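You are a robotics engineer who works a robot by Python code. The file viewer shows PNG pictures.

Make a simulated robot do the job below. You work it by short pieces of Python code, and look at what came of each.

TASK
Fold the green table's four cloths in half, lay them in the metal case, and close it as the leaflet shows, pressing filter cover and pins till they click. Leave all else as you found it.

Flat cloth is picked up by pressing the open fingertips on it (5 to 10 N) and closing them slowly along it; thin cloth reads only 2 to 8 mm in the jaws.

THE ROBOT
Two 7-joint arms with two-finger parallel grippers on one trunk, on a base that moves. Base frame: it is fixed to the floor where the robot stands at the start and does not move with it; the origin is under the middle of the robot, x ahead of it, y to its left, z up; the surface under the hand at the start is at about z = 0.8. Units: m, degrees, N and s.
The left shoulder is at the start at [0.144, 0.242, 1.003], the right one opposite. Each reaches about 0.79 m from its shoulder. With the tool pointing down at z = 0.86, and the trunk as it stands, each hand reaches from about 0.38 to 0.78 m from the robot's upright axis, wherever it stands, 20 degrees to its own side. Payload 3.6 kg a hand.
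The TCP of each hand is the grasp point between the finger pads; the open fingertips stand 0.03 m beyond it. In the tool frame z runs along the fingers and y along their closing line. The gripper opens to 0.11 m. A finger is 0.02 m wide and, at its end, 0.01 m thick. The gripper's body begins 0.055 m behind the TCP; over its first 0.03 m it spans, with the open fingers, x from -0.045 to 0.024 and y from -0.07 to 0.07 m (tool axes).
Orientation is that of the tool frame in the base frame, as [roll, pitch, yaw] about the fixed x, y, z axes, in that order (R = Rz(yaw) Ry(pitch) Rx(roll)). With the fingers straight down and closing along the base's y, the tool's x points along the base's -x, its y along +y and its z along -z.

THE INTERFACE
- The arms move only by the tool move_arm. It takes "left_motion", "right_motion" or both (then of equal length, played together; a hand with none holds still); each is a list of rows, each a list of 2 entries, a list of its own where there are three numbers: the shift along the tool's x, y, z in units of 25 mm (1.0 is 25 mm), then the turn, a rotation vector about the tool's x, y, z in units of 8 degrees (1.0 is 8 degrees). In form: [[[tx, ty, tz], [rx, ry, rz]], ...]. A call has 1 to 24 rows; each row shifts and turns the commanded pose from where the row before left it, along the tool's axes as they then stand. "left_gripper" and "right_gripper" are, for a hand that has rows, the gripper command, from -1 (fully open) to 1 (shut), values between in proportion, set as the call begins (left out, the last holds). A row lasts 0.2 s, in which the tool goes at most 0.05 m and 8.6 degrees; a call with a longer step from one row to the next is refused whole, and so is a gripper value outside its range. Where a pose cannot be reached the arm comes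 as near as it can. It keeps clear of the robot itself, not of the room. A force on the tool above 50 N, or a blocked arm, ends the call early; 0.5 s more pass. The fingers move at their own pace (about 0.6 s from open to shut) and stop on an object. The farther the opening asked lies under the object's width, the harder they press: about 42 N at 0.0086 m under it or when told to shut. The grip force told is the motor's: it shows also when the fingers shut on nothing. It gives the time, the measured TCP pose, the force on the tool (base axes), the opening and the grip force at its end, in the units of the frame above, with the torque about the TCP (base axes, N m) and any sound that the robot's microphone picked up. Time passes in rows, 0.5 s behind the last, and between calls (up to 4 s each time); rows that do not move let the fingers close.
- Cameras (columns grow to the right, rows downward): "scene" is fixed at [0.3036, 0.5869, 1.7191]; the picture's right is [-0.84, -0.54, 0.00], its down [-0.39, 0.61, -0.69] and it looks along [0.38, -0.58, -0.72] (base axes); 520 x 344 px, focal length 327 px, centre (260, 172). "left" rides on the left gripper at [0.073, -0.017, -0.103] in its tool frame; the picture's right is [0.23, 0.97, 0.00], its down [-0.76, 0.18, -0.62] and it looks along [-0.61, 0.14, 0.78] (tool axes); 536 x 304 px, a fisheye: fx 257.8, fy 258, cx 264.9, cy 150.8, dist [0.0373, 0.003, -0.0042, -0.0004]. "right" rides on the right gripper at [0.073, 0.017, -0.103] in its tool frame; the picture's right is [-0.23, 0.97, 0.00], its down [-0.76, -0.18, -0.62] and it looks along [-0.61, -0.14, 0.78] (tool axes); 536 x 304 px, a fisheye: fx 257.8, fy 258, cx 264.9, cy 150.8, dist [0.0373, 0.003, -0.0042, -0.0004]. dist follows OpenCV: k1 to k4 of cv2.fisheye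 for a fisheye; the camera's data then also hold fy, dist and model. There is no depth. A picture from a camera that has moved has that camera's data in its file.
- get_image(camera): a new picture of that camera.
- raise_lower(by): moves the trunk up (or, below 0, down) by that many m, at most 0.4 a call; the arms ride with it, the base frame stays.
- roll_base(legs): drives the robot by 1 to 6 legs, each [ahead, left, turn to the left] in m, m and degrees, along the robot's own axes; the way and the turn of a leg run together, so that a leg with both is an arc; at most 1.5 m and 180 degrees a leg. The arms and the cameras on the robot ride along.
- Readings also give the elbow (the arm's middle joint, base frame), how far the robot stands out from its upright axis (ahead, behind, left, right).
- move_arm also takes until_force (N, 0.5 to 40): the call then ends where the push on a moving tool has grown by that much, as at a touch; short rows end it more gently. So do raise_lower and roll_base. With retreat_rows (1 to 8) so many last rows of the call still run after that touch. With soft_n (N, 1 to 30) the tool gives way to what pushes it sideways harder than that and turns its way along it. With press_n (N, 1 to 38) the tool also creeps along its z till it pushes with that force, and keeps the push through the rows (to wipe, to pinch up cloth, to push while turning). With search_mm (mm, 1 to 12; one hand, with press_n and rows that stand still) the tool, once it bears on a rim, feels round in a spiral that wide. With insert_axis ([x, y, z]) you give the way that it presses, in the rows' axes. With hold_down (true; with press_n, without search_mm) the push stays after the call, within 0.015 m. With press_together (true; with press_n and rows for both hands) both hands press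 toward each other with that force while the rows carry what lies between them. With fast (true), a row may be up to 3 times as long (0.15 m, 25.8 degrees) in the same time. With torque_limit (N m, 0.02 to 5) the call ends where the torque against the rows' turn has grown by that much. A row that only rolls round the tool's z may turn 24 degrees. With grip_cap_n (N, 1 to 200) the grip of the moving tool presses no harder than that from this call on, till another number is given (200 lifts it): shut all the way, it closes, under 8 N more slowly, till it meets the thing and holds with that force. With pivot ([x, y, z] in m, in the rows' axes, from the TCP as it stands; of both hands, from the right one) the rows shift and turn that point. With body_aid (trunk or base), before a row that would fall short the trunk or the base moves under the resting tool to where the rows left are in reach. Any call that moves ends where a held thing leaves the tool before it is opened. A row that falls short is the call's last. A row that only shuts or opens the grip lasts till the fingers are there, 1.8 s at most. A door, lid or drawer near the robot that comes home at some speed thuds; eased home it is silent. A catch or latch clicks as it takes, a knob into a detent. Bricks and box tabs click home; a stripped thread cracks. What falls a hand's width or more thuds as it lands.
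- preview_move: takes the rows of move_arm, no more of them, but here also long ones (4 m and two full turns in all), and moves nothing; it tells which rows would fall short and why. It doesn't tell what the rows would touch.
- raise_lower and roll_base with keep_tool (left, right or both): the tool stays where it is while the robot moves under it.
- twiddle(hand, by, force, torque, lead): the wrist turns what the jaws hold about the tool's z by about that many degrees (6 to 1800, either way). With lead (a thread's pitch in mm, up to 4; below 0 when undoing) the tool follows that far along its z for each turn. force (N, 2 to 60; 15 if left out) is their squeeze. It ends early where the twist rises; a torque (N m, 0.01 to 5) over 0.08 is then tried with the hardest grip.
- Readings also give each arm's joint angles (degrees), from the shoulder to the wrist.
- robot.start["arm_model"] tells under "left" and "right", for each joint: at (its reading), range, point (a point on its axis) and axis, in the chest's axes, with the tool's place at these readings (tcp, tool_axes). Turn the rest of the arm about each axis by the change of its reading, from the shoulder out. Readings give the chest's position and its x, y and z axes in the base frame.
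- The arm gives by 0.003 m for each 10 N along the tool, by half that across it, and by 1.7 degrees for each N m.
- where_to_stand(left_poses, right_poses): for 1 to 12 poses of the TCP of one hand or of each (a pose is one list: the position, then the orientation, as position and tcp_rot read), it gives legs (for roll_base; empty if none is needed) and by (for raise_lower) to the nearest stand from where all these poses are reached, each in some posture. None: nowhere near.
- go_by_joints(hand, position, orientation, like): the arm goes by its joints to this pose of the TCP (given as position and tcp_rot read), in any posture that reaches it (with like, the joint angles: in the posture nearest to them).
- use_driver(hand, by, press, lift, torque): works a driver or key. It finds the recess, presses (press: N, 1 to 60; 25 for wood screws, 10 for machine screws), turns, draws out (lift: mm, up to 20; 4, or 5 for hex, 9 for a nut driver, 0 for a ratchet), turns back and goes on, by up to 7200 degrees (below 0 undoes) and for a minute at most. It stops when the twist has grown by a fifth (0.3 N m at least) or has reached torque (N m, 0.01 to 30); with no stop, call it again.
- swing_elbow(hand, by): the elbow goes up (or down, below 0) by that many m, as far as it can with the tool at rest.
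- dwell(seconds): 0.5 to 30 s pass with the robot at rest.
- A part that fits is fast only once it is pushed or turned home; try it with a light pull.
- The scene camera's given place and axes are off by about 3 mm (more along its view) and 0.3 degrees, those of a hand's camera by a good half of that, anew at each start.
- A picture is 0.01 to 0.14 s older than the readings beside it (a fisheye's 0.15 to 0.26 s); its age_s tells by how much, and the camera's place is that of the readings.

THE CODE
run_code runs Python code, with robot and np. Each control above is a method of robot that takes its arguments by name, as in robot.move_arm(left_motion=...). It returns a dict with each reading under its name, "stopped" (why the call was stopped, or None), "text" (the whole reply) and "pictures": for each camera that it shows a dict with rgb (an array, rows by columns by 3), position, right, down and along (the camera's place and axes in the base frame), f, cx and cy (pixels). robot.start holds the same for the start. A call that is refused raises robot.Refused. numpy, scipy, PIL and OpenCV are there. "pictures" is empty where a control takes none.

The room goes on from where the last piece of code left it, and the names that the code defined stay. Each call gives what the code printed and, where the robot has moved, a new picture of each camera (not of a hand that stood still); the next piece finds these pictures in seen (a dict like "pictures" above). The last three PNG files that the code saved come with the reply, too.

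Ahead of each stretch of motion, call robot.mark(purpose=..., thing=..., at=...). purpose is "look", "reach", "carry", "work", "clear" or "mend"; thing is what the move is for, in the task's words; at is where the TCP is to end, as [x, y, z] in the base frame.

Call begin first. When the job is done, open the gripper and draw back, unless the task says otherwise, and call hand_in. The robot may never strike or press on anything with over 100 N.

Request:
begin()

```text
The code runs in /workdir/runs/start0.
time: 0.0
left_position: [0.4509, 0.2454, 0.9633]
left_tcp_rot: [-179.8, 0.0, -179.7]
left_force: [0.0, 0.0, 0.0]
left_torque: [0.0, 0.0, 0.0]
left_grip_width: 0.11
left_gripper_force: 0.1
left_joint angles: [134.0, 58.3, -86.8, 122.3, 159.3, -128.3, 113.2]
left_elbow: [0.3159, 0.492, 1.08]
right_position: [0.4104, -0.4774, 1.0025]
right_tcp_rot: [-179.5, -0.3, -179.7]
right_force: [0.0, 0.0, 0.0]
right_torque: [0.0, 0.0, 0.0]
right_grip_width: 0.11
right_gripper_force: 0.0
right_joint angles: [124.3, -11.2, 67.4, 107.4, 14.7, 139.3, 23.4]
right_elbow: [0.4431, -0.208, 1.089]
trunk travel left (down, up): [-0.123, 0.64]
robot x, y, heading: [0.0027, -0.0011, -0.0]
stands out: [0.51, 0.27, 0.56, 0.55]
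chest position: [0.1259, 0.0001, 1.0094]
chest axes: [[0.9374, 0.0, -0.3483], [0.0, 1.0, 0.0], [0.3483, 0.0, 0.9374]]
at 0 s; pictures: scene, right, left
```

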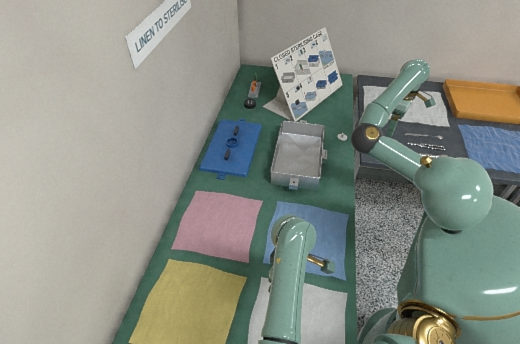

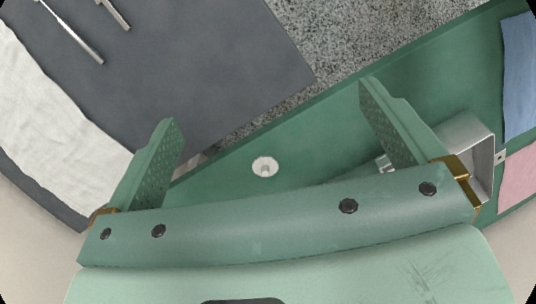

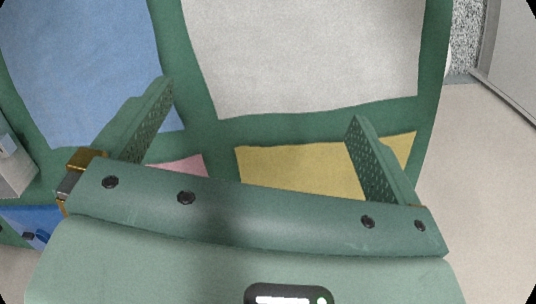

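```python
import numpy as np, cv2
from PIL import Image
print(robot.start.keys())
P=robot.start['pictures']
for k,v in P.items():
    print(k,{a:(b if a!='rgb' else b.shape) for a,b in v.items()})
print(robot.start['arm_model'])
im=P['scene']['rgb']
Image.fromarray(im).resize((1560,1032),Image.LANCZOS).save('scene_big.png')
Image.fromarray(im[15:135,240:360]).resize((1200,1200),Image.BICUBIC).save('leaf.png')
Image.fromarray(im[60:200,190:370]).resize((1440,1120),Image.BICUBIC).save('case.png')
```

```text
dict_keys(['stopped', 'text', 'time', 'left_position', 'left_tcp_rot', 'left_force', 'left_torque', 'left_grip_width', 'left_gripper_force', 'left_joint angles', 'left_elbow', 'right_position', 'right_tcp_rot', 'right_force', 'right_torque', 'right_grip_width', 'right_gripper_force', 'right_joint angles', 'right_elbow', 'trunk travel left (down, up)', 'robot x, y, heading', 'stands out', 'chest position', 'chest axes', 'pictures', 'arm_model'])
scene {'position': array([0.3036, 0.5869, 1.7191]), 'right': array([-0.8406, -0.5417,  0.    ]), 'down': array([-0.3905,  0.6059, -0.6931]), 'along': array([ 0.3755, -0.5826, -0.7209]), 'f': 326.8, 'cx': 260.0, 'cy': 172.0, 'age_s': 0.055, 'rgb': (344, 520, 3)}
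right {'position': array([ 0.3389, -0.4589,  1.1051]), 'right': array([ 0.2199,  0.9755, -0.0085]), 'down': array([ 0.7665, -0.1674,  0.6201]), 'along': array([ 0.6035, -0.1429, -0.7845]), 'f': 257.8, 'cx': 264.9, 'cy': 150.8, 'fy': 258.0, 'dist': array([ 0.0373,  0.003 , -0.0042, -0.0004]), 'model': 'fisheye', 'age_s': 0.17, 'rgb': (304, 536, 3)}
left {'position': array([0.3772, 0.2278, 1.0659]), 'right': array([-0.2341,  0.9722, -0.0023]), 'down': array([0.7606, 0.1847, 0.6224]), 'along': array([ 0.6056,  0.1439, -0.7827]), 'f': 257.8, 'cx': 264.9, 'cy': 150.8, 'fy': 258.0, 'dist': array([ 0.0373,  0.003 , -0.0042, -0.0004]), 'model': 'fisheye', 'age_s': 0.242, 'rgb': (304, 536, 3)}
{'left': {'at': [133.97, 58.29, -86.84, 122.29, 159.29, -128.31, 113.21], 'range': [[-66.0, 170.0], [-23.0, 147.0], [-147.0, 147.0], [2.0, 144.0], [-164.0, 164.0], [-164.0, 164.0], [-172.0, 172.0]], 'point': [[0.0192, 0.1737, 0.0001], [0.0192, 0.2417, 0.0001], [0.0546, 0.3213, 0.0343], [0.1539, 0.4918, 0.1324], [0.1981, 0.4218, 0.1823], [0.2533, 0.2459, 0.2484], [0.2725, 0.2457, 0.1968]], 'axis': [[0.0, -1.0, 0.0], [-0.6948, 0.0, 0.7192], [-0.3781, -0.8507, -0.3653], [0.7275, -0.029, -0.6855], [-0.2821, 0.8981, -0.3373], [-0.9219, 0.3383, 0.1889], [-0.3494, 0.0031, 0.937]], 'slides': [False, False, False, False, False, False, False], 'tcp': [0.3197, 0.2453, 0.0704], 'tool_axes': [[-0.937, -0.0057, -0.3494], [-0.0042, 1.0, -0.0049], [0.3494, -0.0031, -0.937]]}, 'right': {'at': [124.25, -11.18, 67.37, 107.44, 14.68, 139.32, 23.44], 'range': [[-66.0, 170.0], [-23.0, 147.0], [-147.0, 147.0], [2.0, 144.0], [-164.0, 164.0], [-164.0, 164.0], [-172.0, 172.0]], 'point': [[0.0192, -0.1737, 0.0001], [0.0192, -0.2417, 0.0001], [0.0951, -0.2236, 0.0518], [0.2701, -0.2076, 0.1847], [0.2636, -0.2951, 0.2253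], [0.2031, -0.4757, 0.2711], [0.222, -0.4761, 0.2195]], 'axis': [[0.0, -1.0, 0.0], [0.5634, 0.0, -0.8262], [0.8105, 0.1939, 0.5527], [0.5817, -0.3775, -0.7205], [-0.3087, -0.922, 0.2338], [0.498, -0.7963, -0.3434], [0.3443, -0.008, -0.9388]], 'slides': [False, False, False, False, False, False, False], 'tcp': [0.2685, -0.4772, 0.0927], 'tool_axes': [[-0.9389, -0.0061, -0.3442], [-0.003, 1.0, -0.0096], [0.3443, -0.008, -0.9388]]}}
at 0 s; pictures: scene_big.png, leaf.png, case.png
```

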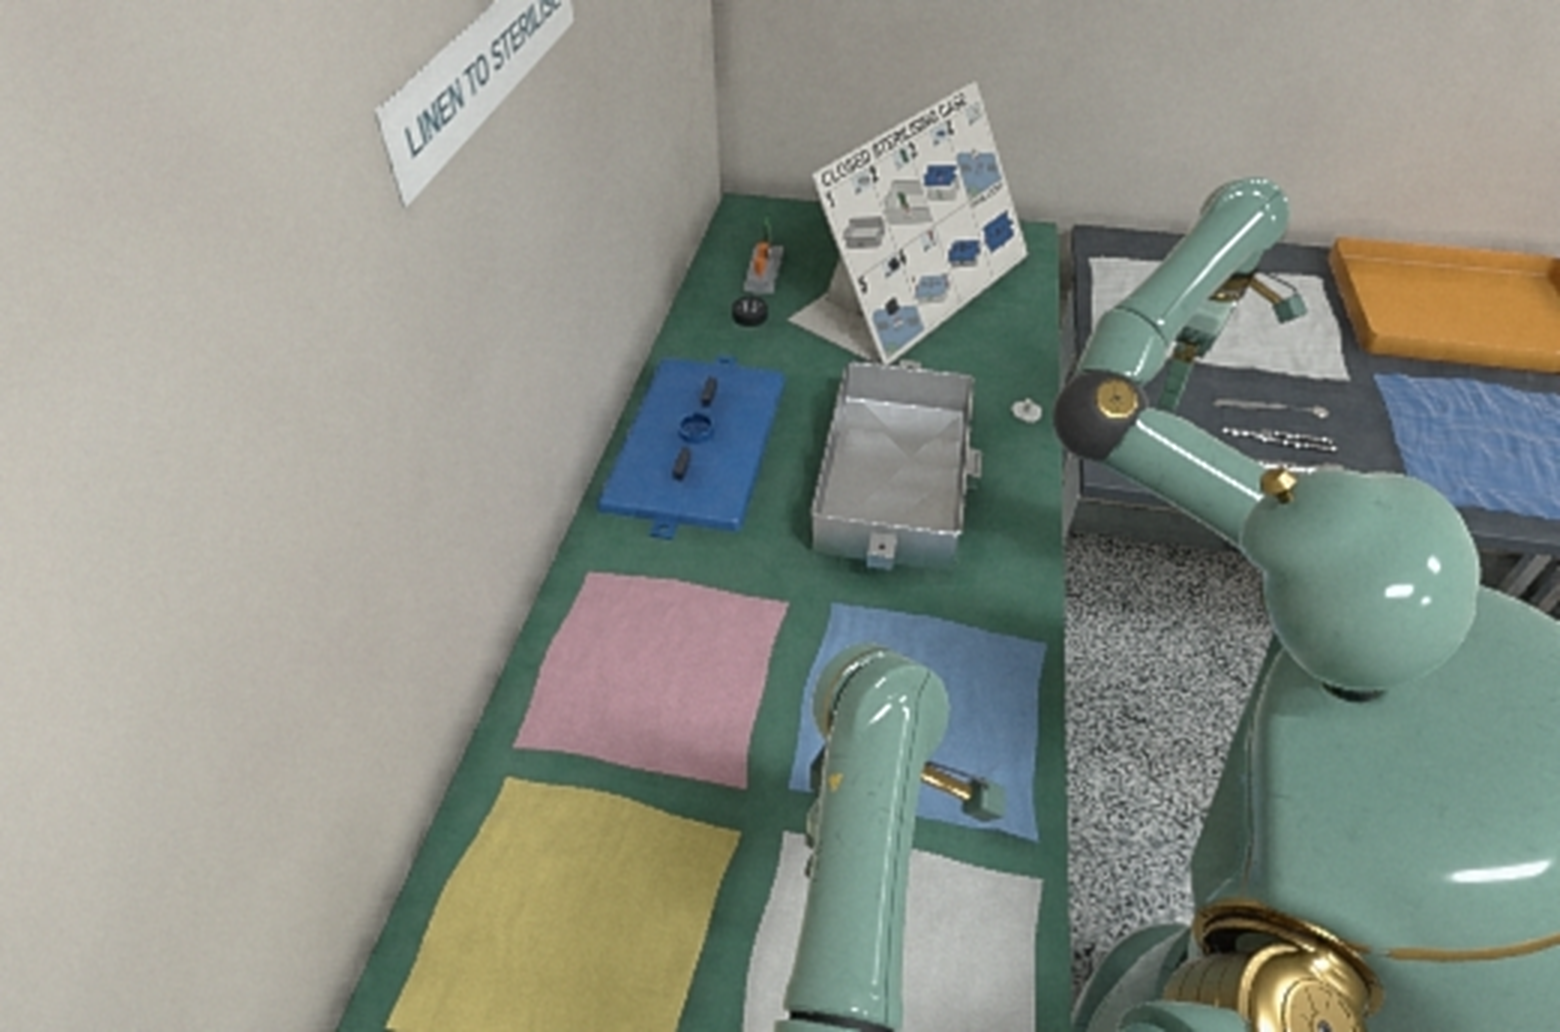

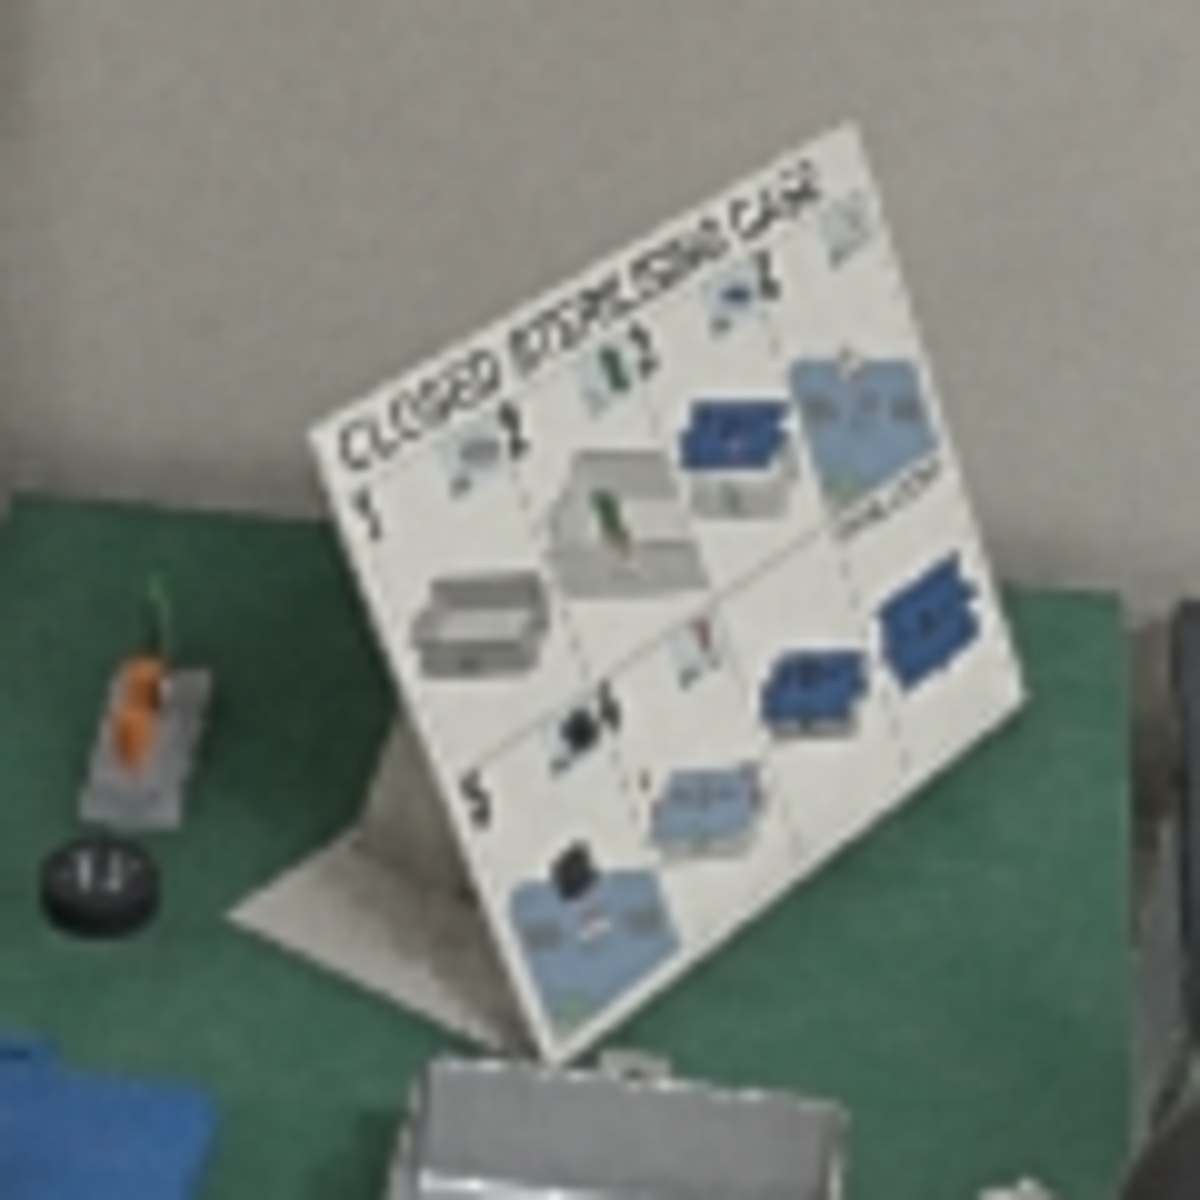

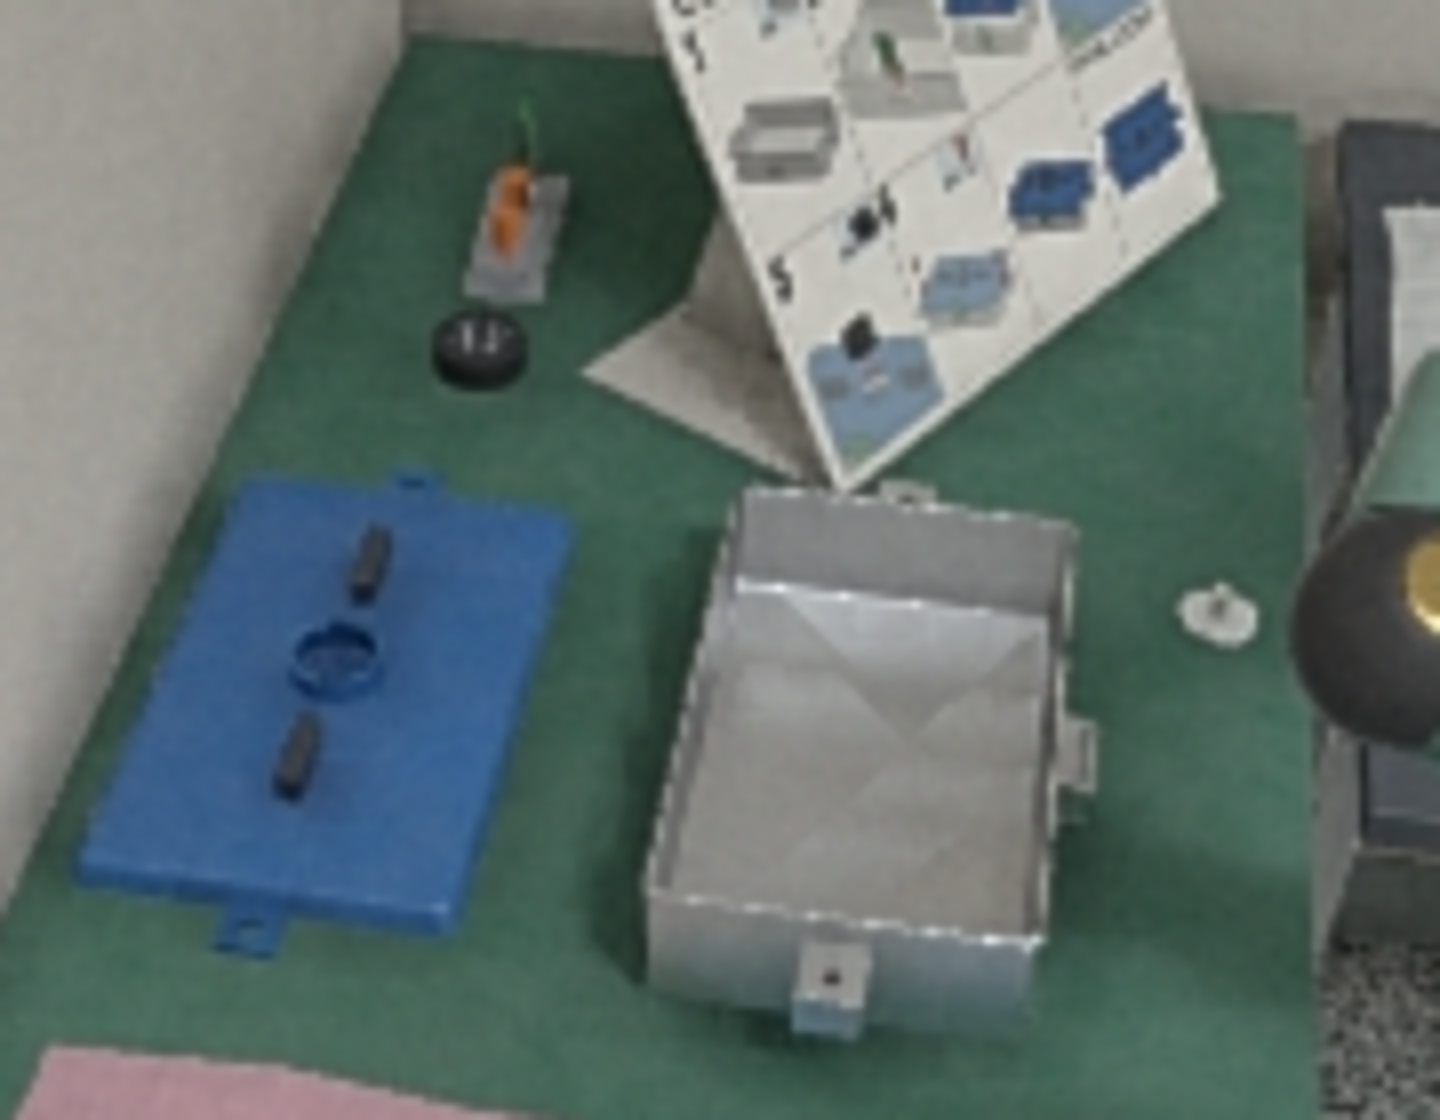

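```python
from scipy.spatial.transform import Rotation as Rot
def cam_R(c): return np.array([c['right'],c['down'],c['along']],float)
def ray(c,u,v):
    x=(u-c['cx'])/c['f']; y=(v-c['cy'])/c.get('fy',c['f'])
    if c.get('model')=='fisheye':
        td=np.hypot(x,y); k=c['dist']; t=td
        for _ in range(20):
            t=td/(1+k[0]*t**2+k[1]*t**4+k[2]*t**6+k[3]*t**8)
        d=np.array([x/max(td,1e-9)*np.sin(t),y/max(td,1e-9)*np.sin(t),np.cos(t)])
    else:
        d=np.array([x,y,1.]); d/=np.linalg.norm(d)
    return cam_R(c).T@d
def proj(c,p):
    p=np.asarray(p,float); q=(p-np.asarray(c['position']))@cam_R(c).T
    if c.get('model')=='fisheye':
        r=np.hypot(q[...,0],q[...,1]); t=np.arctan2(r,q[...,2]); k=c['dist']
        td=t*(1+k[0]*t**2+k[1]*t**4+k[2]*t**6+k[3]*t**8)
        s=td/np.maximum(r,1e-9)
        u=c['cx']+c['f']*q[...,0]*s; v=c['cy']+c['fy']*q[...,1]*s
        bad=t>1.45
        u=np.where(bad,-1e3,u); v=np.where(bad,-1e3,v)
    else:
        u=c['cx']+c['f']*q[...,0]/q[...,2]; v=c['cy']+c['f']*q[...,1]/q[...,2]
    return np.stack([u,v],-1)
def hit(c,u,v,z):
    d=ray(c,u,v); o=np.asarray(c['position']); return o+d*(z-o[2])/d[2]
def tri(obs):
    A=np.zeros((3,3)); b=np.zeros(3)
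    for c,u,v in obs:
        d=ray(c,u,v); M=np.eye(3)-np.outer(d,d); A+=M; b+=M@np.asarray(c['position'])
    p=np.linalg.solve(A,b)
    return p,[np.round(proj(c,p)-[u,v],1) for c,u,v in obs]
def top(c,z,x0,x1,y0,y1,res=0.001,grid=0.05,name=None,rgb=None):
    # picture: up = +x, left = +y
    xs=np.arange(x1,x0,-res); ys=np.arange(y1,y0,-res)
    X,Y=np.meshgrid(xs,ys,indexing='ij')
    uv=proj(c,np.stack([X,Y,np.full_like(X,z)],-1)).astype(np.float32)
    out=cv2.remap(c['rgb'] if rgb is None else rgb,uv[...,0],uv[...,1],cv2.INTER_CUBIC)
    out=np.ascontiguousarray(out)
    if grid:
        ov=out.copy()
        for gx in np.arange(np.ceil(x0/grid),np.floor(x1/grid)+1)*grid:
            r=int(round((x1-gx)/res)); cv2.line(ov,(0,r),(out.shape[1],r),(255,255,255),1)
        for gy in np.arange(np.ceil(y0/grid),np.floor(y1/grid)+1)*grid:
            r=int(round((y1-gy)/res)); cv2.line(ov,(r,0),(r,out.shape[0]),(255,255,255),1)
        out=cv2.addWeighted(ov,0.3,out,0.7,0)
        for gx in np.arange(np.ceil(x0/grid),np.floor(x1/grid)+1)*grid:
            r=int(round((x1-gx)/res)); cv2.putText(out,'%.2f'%gx,(2,r-2),cv2.FONT_HERSHEY_SIMPLEX,0.4,(255,0,0),1)
        for gy in np.arange(np.ceil(y0/grid),np.floor(y1/grid)+1)*grid:
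            r=int(round((y1-gy)/res)); cv2.putText(out,'%.2f'%gy,(r+2,12),cv2.FONT_HERSHEY_SIMPLEX,0.4,(255,0,0),1)
    if name: Image.fromarray(out).save(name)
    return out
def avg(cam,n=6):
    L=[robot.get_image(camera=cam)['pictures'][cam] for _ in range(n)]
    c=dict(L[-1]); c['rgb']=np.clip(np.mean([l['rgb'].astype(float) for l in L],0)+.5,0,255).astype(np.uint8); return c
def crop(c,u0,u1,v0,v1,s,name):
    im=c['rgb'] if isinstance(c,dict) else c
    Image.fromarray(im[v0:v1,u0:u1]).resize(((u1-u0)*s,(v1-v0)*s),Image.BICUBIC).save(name)
S0=avg('scene',8); R0=avg('right',4); L0=avg('left',4)
top(S0,0.8,0.1,1.15,-1.0,0.65,res=0.001,grid=0.1,name='top.png')
top(R0,0.8,0.1,0.9,-0.9,0.3,res=0.001,grid=0.1,name='topR.png')
top(L0,0.8,0.1,1.0,-0.3,0.7,res=0.001,grid=0.1,name='topL.png')
print(robot.get_image(camera='scene')['text'])
```

```text
taken
at 0 s; pictures: top.png, topR.png, topL.png
```

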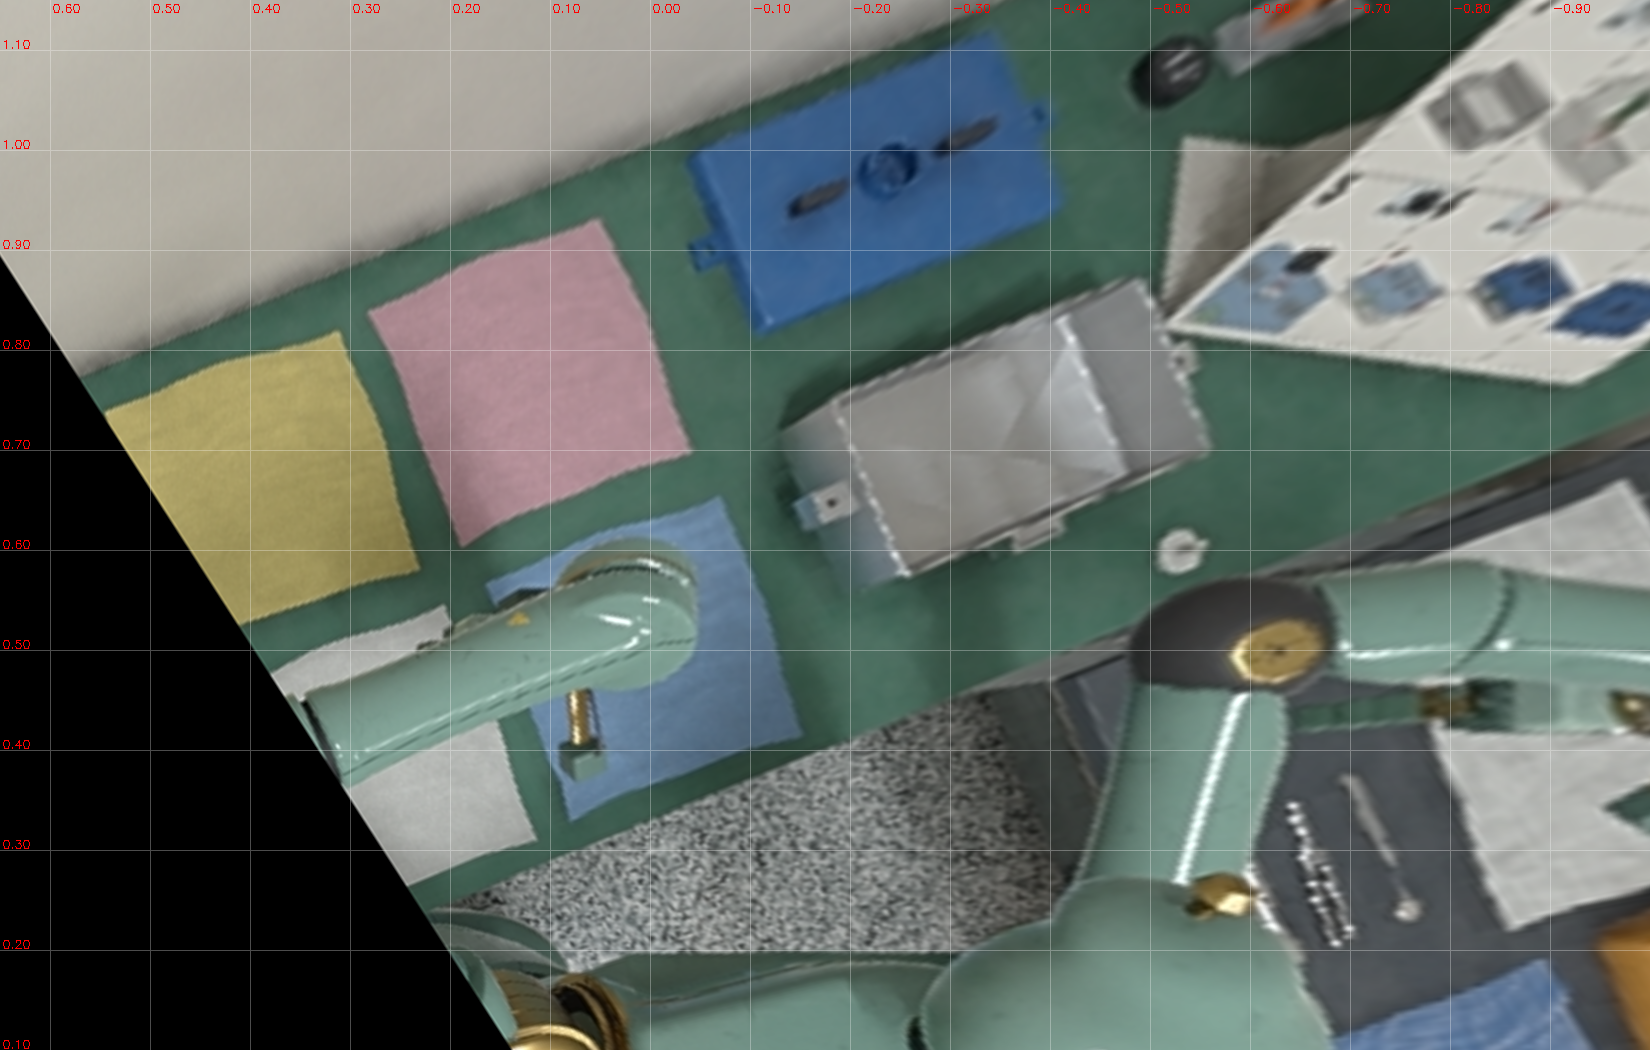

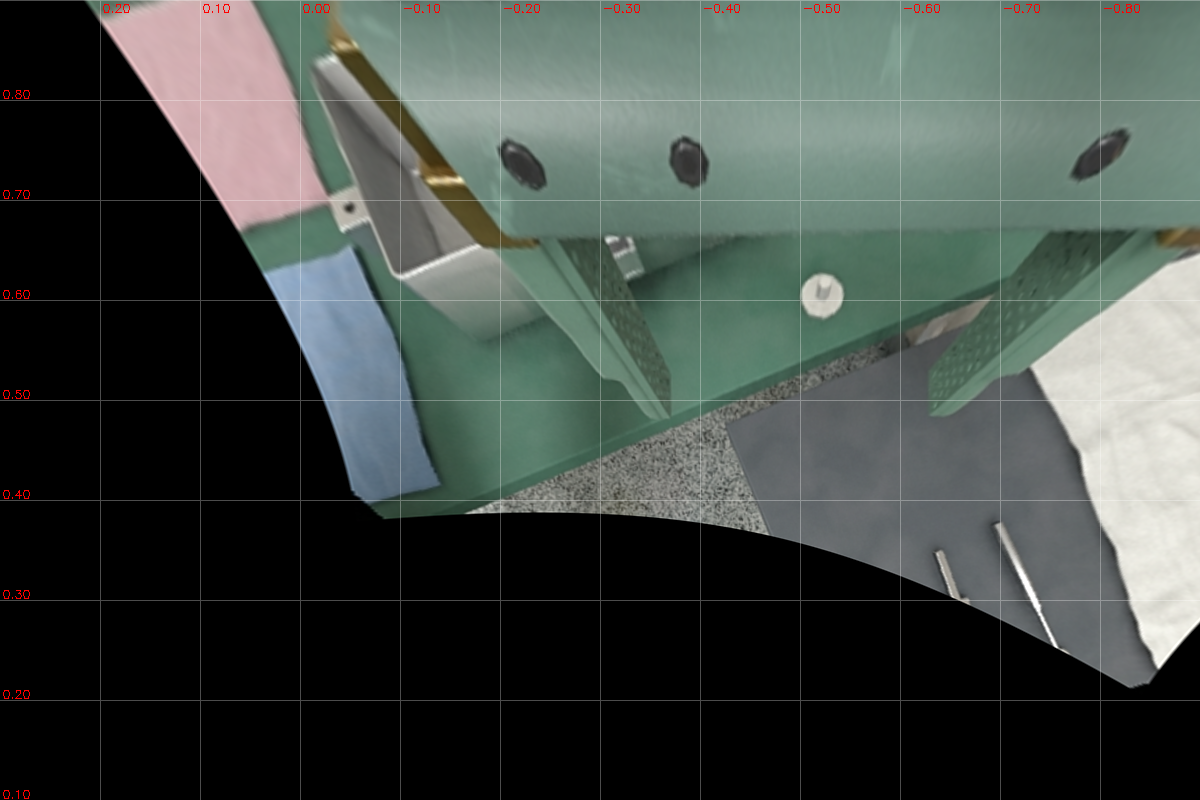

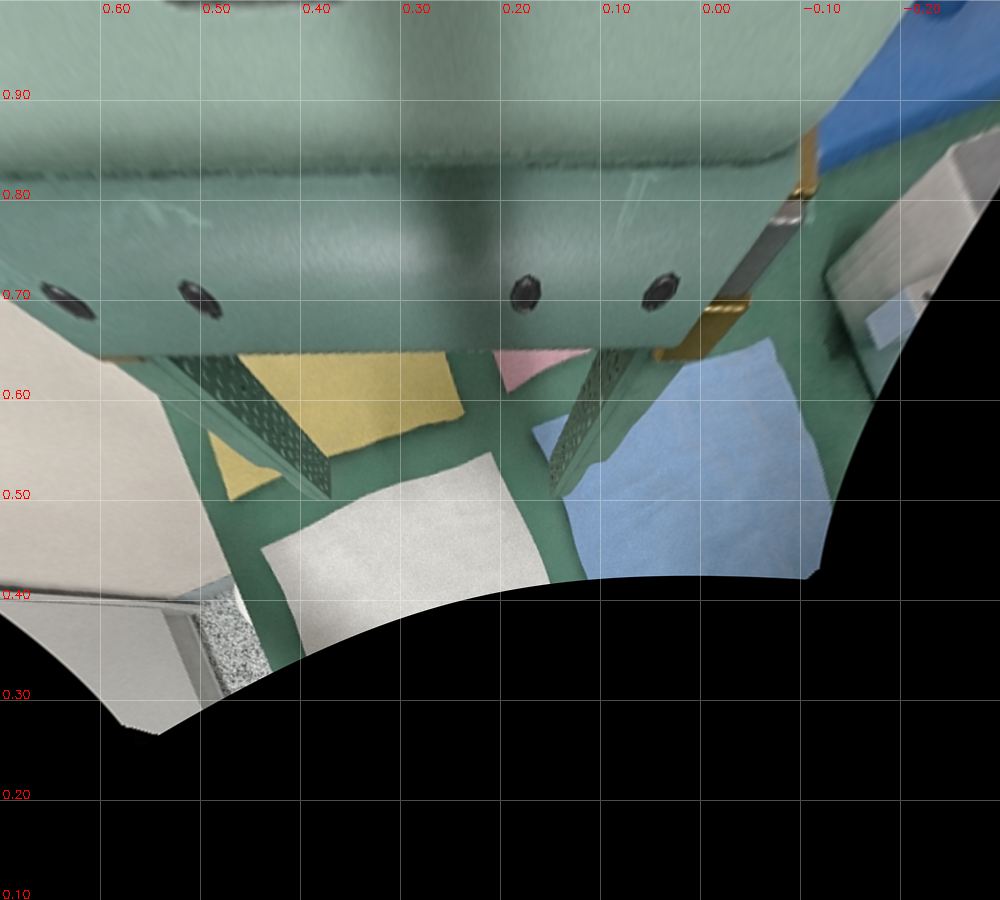

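```python
# table edge
pts=[hit(S0,u,v,0.8) for u,v in [(352.3,76),(353.5,130),(354.5,200),(356,300)]]
print(np.round(pts,3)); d=pts[0]-pts[-1]; print(np.degrees(np.arctan2(d[0],-d[1])))
pts=[hit(S0,u,v,0.8) for u,v in [(241,65),(111,343)]]
print(np.round(pts,3)); d=pts[0]-pts[-1]; print(np.degrees(np.arctan2(d[0],-d[1])))
crop(L0,0,536,0,304,3,'L.png'); crop(R0,0,536,0,304,3,'R.png')
crop(S0,100,380,170,344,5,'S.png')
```

```text
[[ 0.753 -1.036  0.8  ]
 [ 0.573 -0.599  0.8  ]
 [ 0.42  -0.223  0.8  ]
 [ 0.281  0.12   0.8  ]]
22.19869466445598
[[ 1.331 -0.808  0.8  ]
 [ 0.774  0.571  0.8  ]]
22.00597703585726
at 0 s; pictures: L.png, R.png, S.png
```

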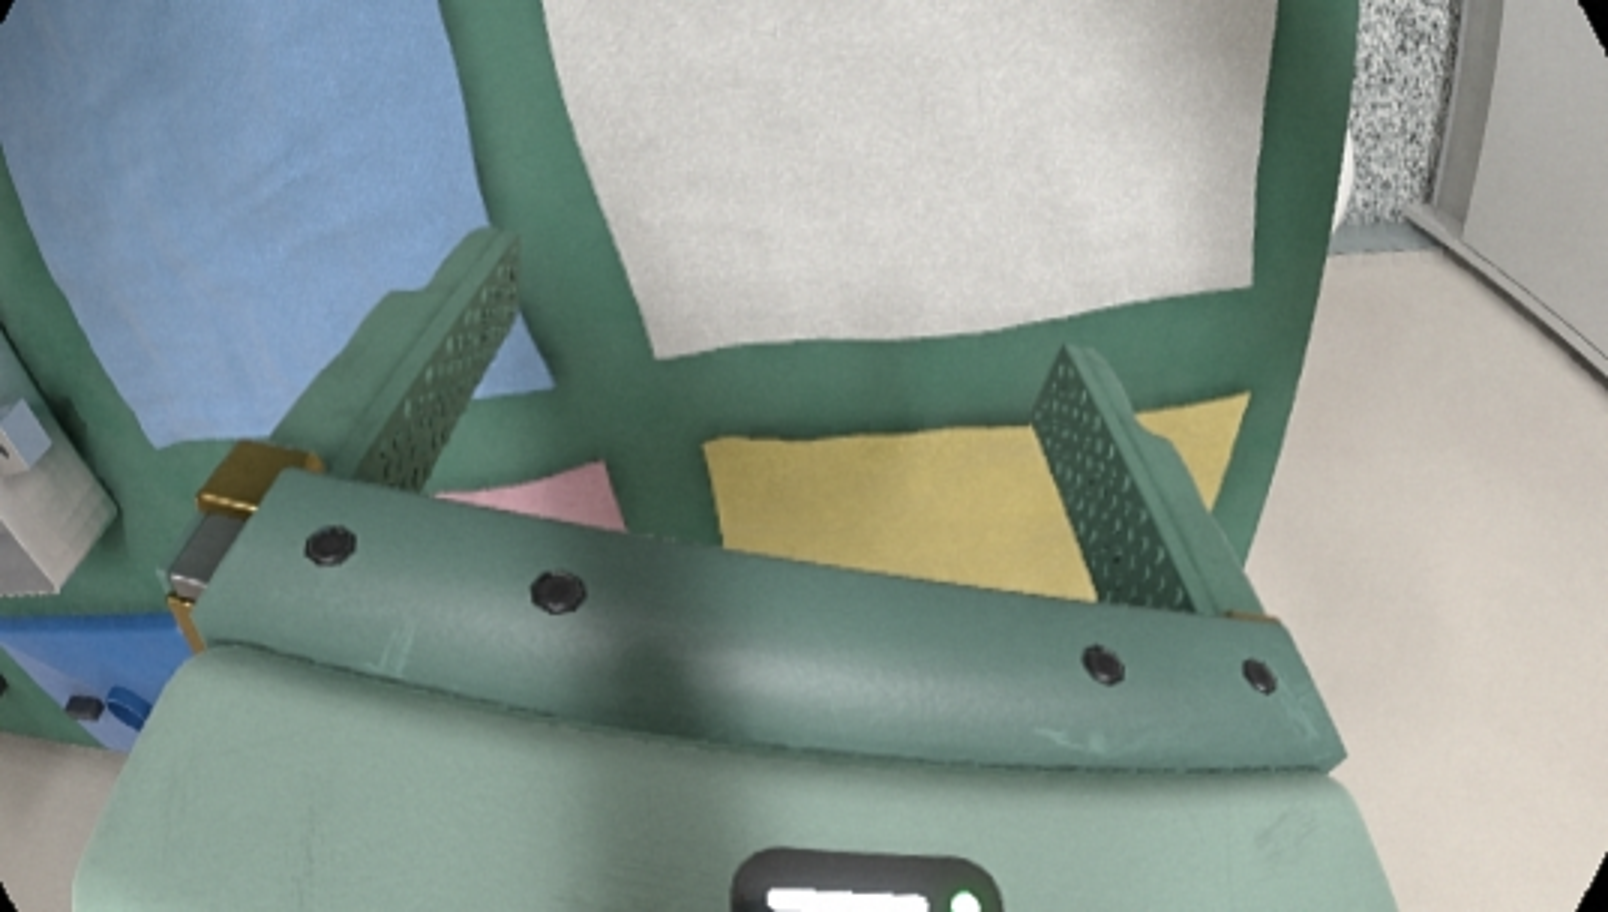

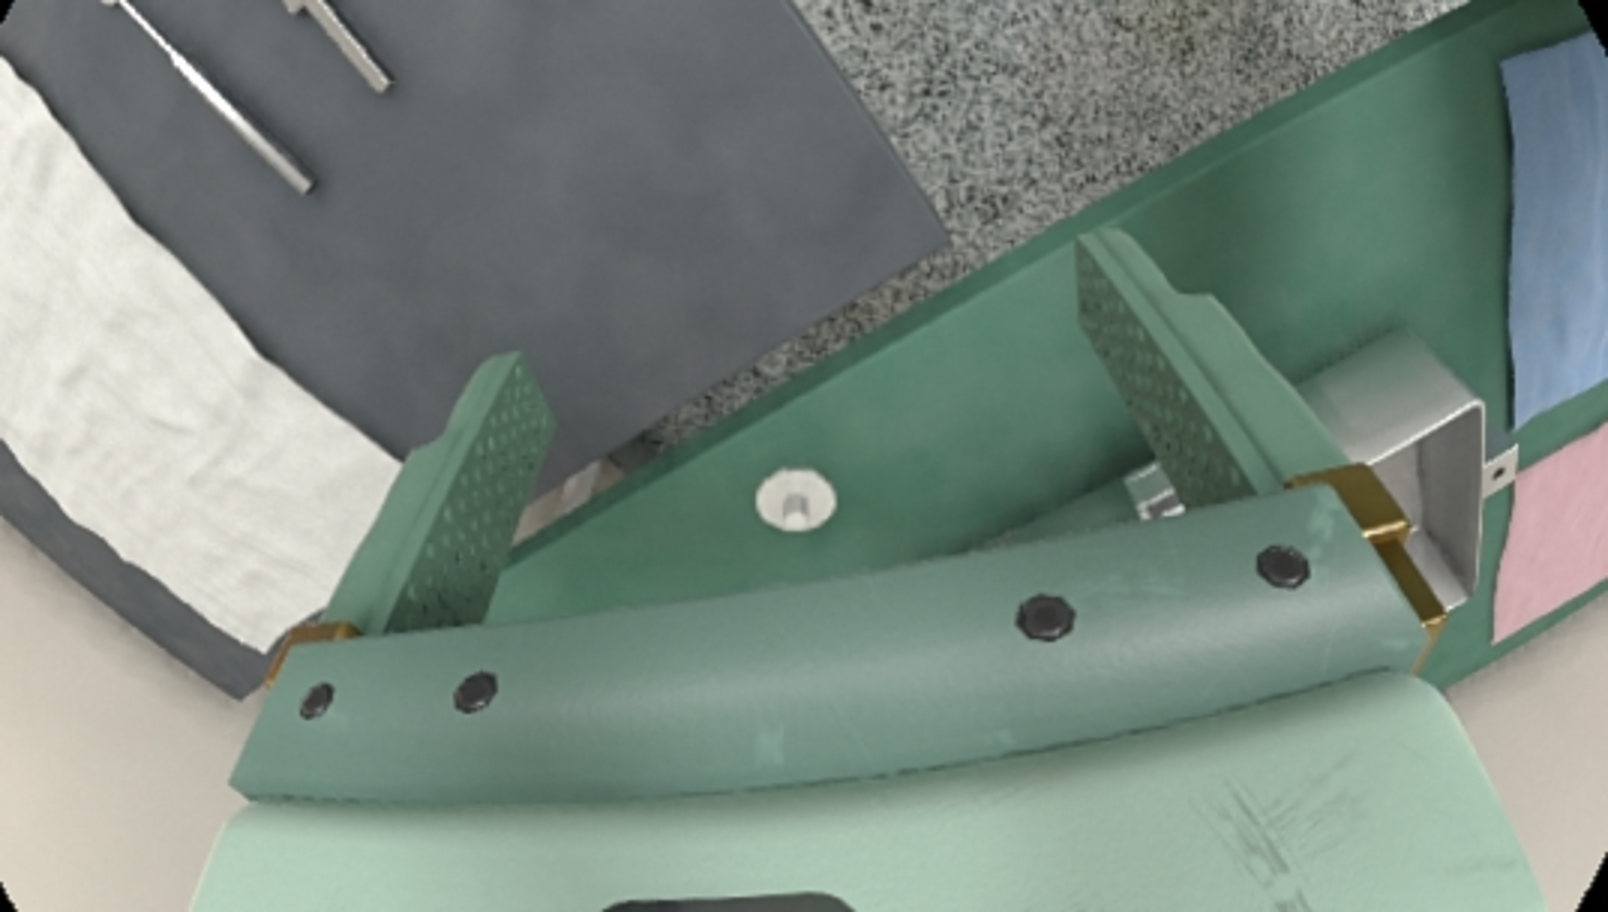

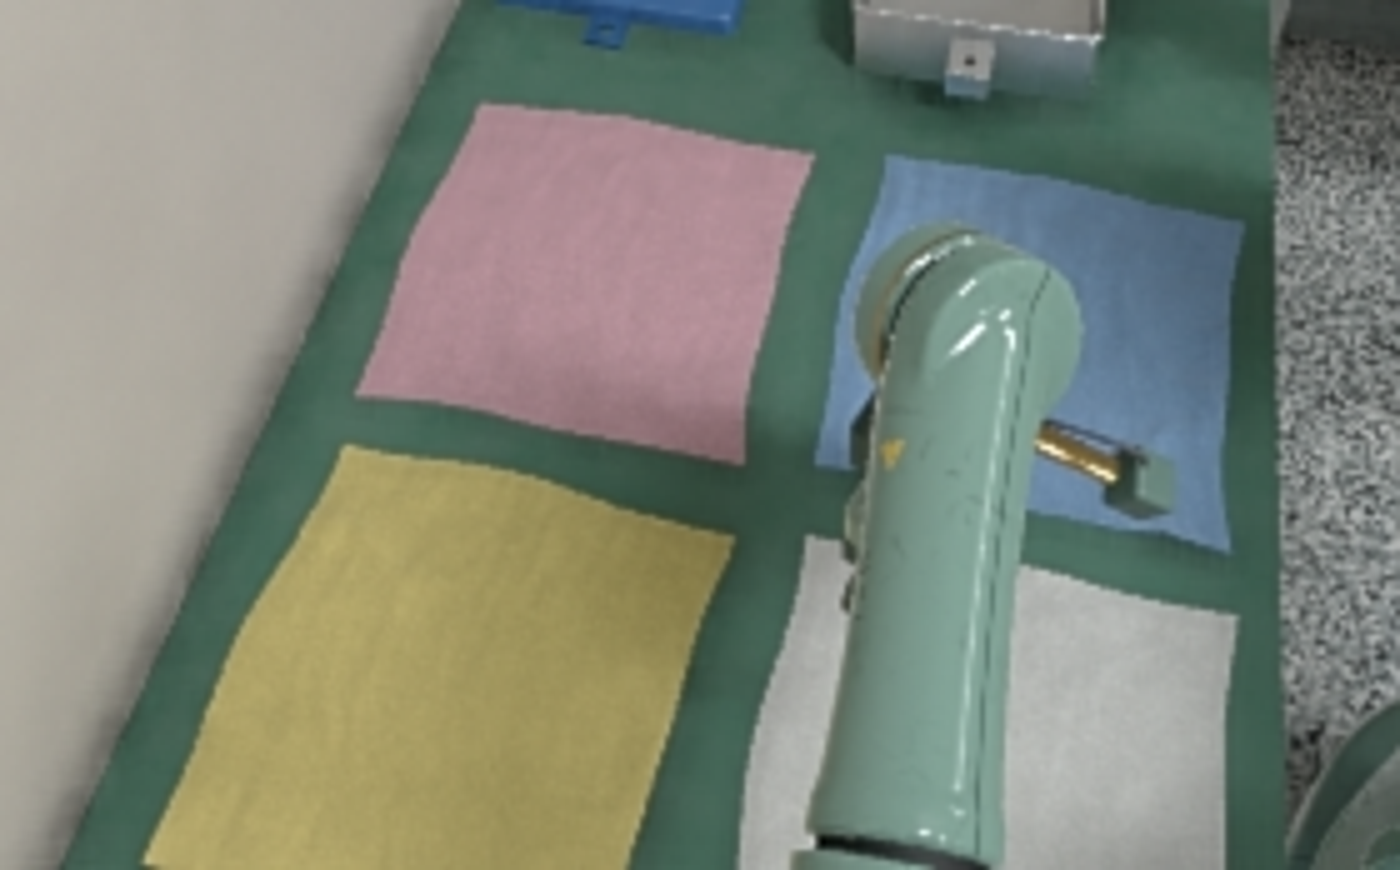

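```python
def sp(x,y): return (100+(x+.5)/5-.5,170+(y+.5)/5-.5)
def lp(x,y): return ((x+.5)/3-.5,(y+.5)/3-.5)
for s,l in [((735,536),(705,441)),((745,464),(604,461)),((806,535),(656,359)),((816,464),(555,387)),((887,155),(156,449))]:
    print(tri([(S0,*sp(*s)),(L0,*lp(*l))]))
for s,l in [((887,155),(1514,428)),((1243,222),(1501,62))]:
    print(tri([(S0,*sp(*s)),(R0,*lp(*l))]))
TH=np.radians(22.1)
EA=np.array([np.cos(TH),np.sin(TH),0]); EB=np.array([-np.sin(TH),np.cos(TH),0]); EZ=np.array([0,0,1.])
def W(a,b,z): 
    return np.asarray(a)[...,None]*EA+np.asarray(b)[...,None]*EB+np.asarray(z)[...,None]*EZ
def T(p): p=np.asarray(p); return np.stack([p@EA,p@EB,p@EZ],-1)
def ttop(c,z,a0,a1,b0,b1,res=0.001,grid=0.05,name=None):
    xs=np.arange(a1,a0,-res); ys=np.arange(b1,b0,-res)
    X,Y=np.meshgrid(xs,ys,indexing='ij')
    uv=proj(c,W(X,Y,np.full_like(X,z))).astype(np.float32)
    out=np.ascontiguousarray(cv2.remap(c['rgb'],uv[...,0],uv[...,1],cv2.INTER_CUBIC))
    if grid:
        ov=out.copy()
        ga=np.arange(np.ceil(a0/grid),np.floor(a1/grid)+1)*grid; gb=np.arange(np.ceil(b0/grid),np.floor(b1/grid)+1)*grid
        for gx in ga:
            r=int(round((a1-gx)/res)); cv2.line(ov,(0,r),(out.shape[1],r),(255,255,255),1)
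        for gy in gb:
            r=int(round((b1-gy)/res)); cv2.line(ov,(r,0),(r,out.shape[0]),(255,255,255),1)
        out=cv2.addWeighted(ov,0.3,out,0.7,0)
        for gx in ga:
            r=int(round((a1-gx)/res)); cv2.putText(out,'%.2f'%gx,(2,r-2),cv2.FONT_HERSHEY_SIMPLEX,0.4,(255,0,0),1)
        for gy in gb:
            r=int(round((b1-gy)/res)); cv2.putText(out,'%.2f'%gy,(r+2,12),cv2.FONT_HERSHEY_SIMPLEX,0.4,(255,0,0),1)
    if name: Image.fromarray(out).save(name)
    return out
ttop(S0,0.8,0.0,1.05,-1.35,0.35,grid=0.1,name='top.png')
ttop(L0,0.8,0.2,1.05,-0.5,0.5,grid=0.1,name='topL.png')
```

```text
(array([0.57722245, 0.23548532, 0.81134486]), [array([-0.1,  0.3]), array([-0.7,  0.2])])
(array([0.59858198, 0.19396986, 0.81103097]), [array([-0.1,  0.4]), array([-0.8,  0.2])])
(array([0.5439172 , 0.21020228, 0.80743293]), [array([-0.1,  0.1]), array([-0.4, -0.1])])
(array([0.56167944, 0.17157201, 0.81424051]), [array([-0.1,  0.2]), array([-0.6, -0.1])])
(array([ 0.65059558, -0.05851156,  0.81118318]), [array([-0.7,  0.3]), array([-1.4, -0.7])])
(array([ 0.64794025, -0.06159449,  0.80817298]), [array([0.4, 0.6]), array([-0.2,  1.3])])
(array([ 0.41424811, -0.14620995,  0.80676605]), [array([0. , 0.1]), array([-0.1,  0.2])])
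at 0 s; pictures: top.png, topL.png
```

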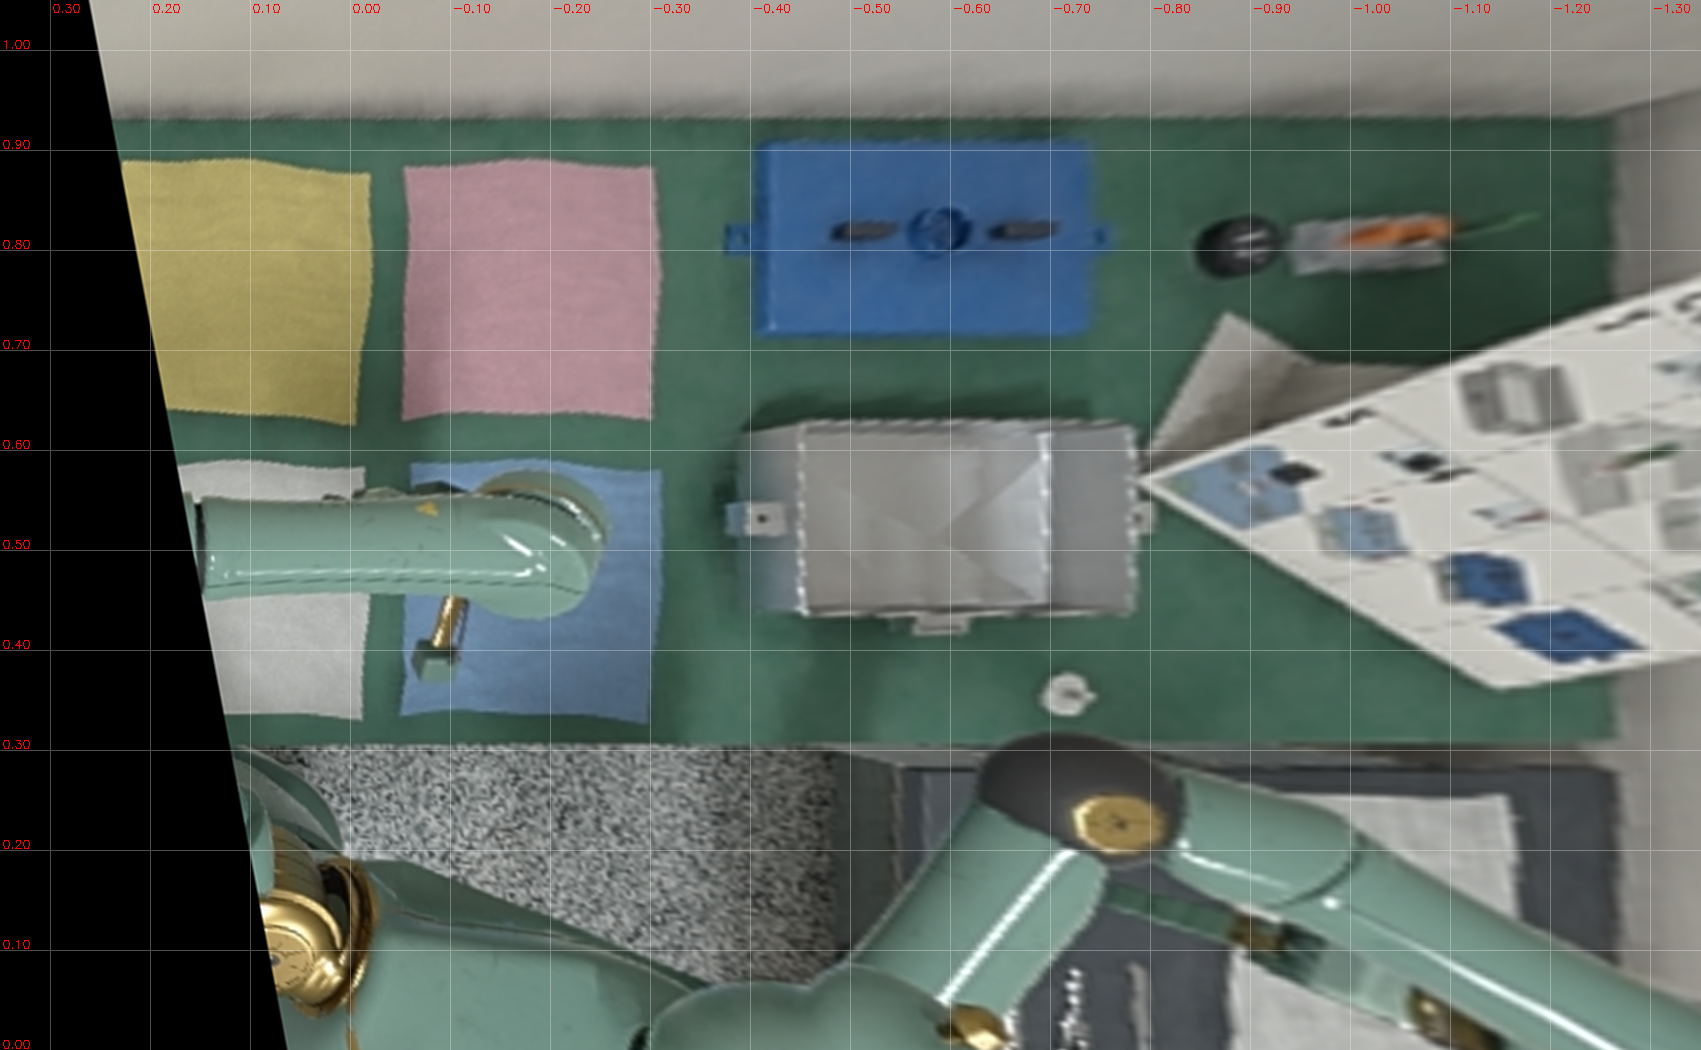

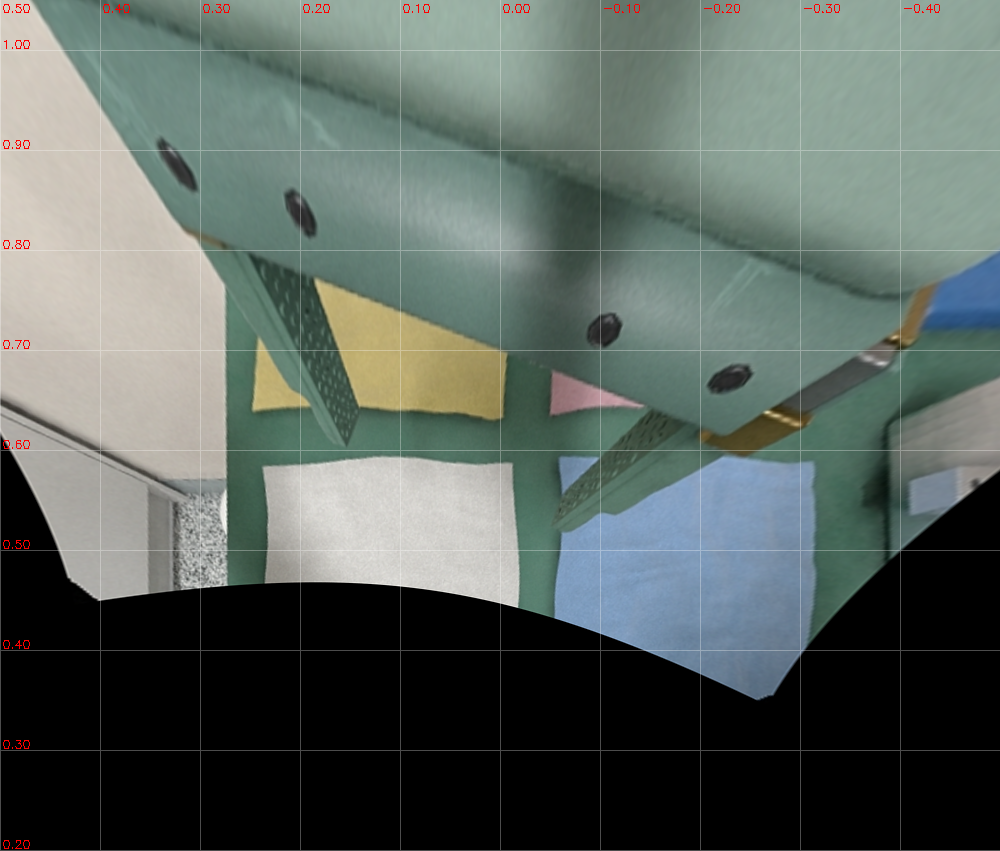

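```python
ZT=0.808
ttop(S0,ZT,0.25,1.0,-1.3,-0.3,res=0.0007,grid=0.05,name='top.png')
def Rdown(yawx):
    # tool down, tool x pointing at world angle yawx (deg)
    t=np.radians(yawx); x=np.array([np.cos(t),np.sin(t),0]); z=np.array([0,0,-1.]); return np.array([x,np.cross(z,x),z]).T
def eul(R): return list(Rot.from_matrix(R).as_euler('xyz',degrees=True))
def Rm(e): return Rot.from_euler('xyz',e,degrees=True).as_matrix()
def pose(p,R): return [float(v) for v in p]+[float(v) for v in eul(R)]
TD=22.1
for nm,p in [('cover',W(0.795,-0.87,0.85)),('pin',W(0.79,-0.98,0.88)),('card',W(0.79,-1.05,0.88)),('lid',W(0.81,-0.56,0.86))]:
    for h in ['left','right']:
        try:
            r=robot.where_to_stand(**{h+'_poses':[pose(p,Rdown(TD+180-40))]})
            print(nm,h,r['text'])
        except Exception as e: print(nm,h,e)
```

```text
cover left legs: [[0.375, -0.375, 0.0], [0.0, 0.0, -90.0]]
by: 0.2
cover right legs: [[0.375, -0.375, 0.0], [0.0, 0.0, 60.0]]
by: 0.2
pin left legs: [[0.375, -0.375, 0.0], [0.0, 0.0, -90.0]]
by: 0.2
pin right legs: [[0.375, -0.375, 0.0], [0.0, 0.0, 60.0]]
by: 0.2
card left legs: None
by: None
card right legs: None
by: None
lid left legs: [[0.3, -0.3, 0.0], [0.0, 0.0, -30.0]]
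by: 0.1
lid right legs: [[0.225, -0.15, 0.0], [0.0, 0.0, 60.0]]
by: 0.1
at 0 s; pictures: scene, top.png
```

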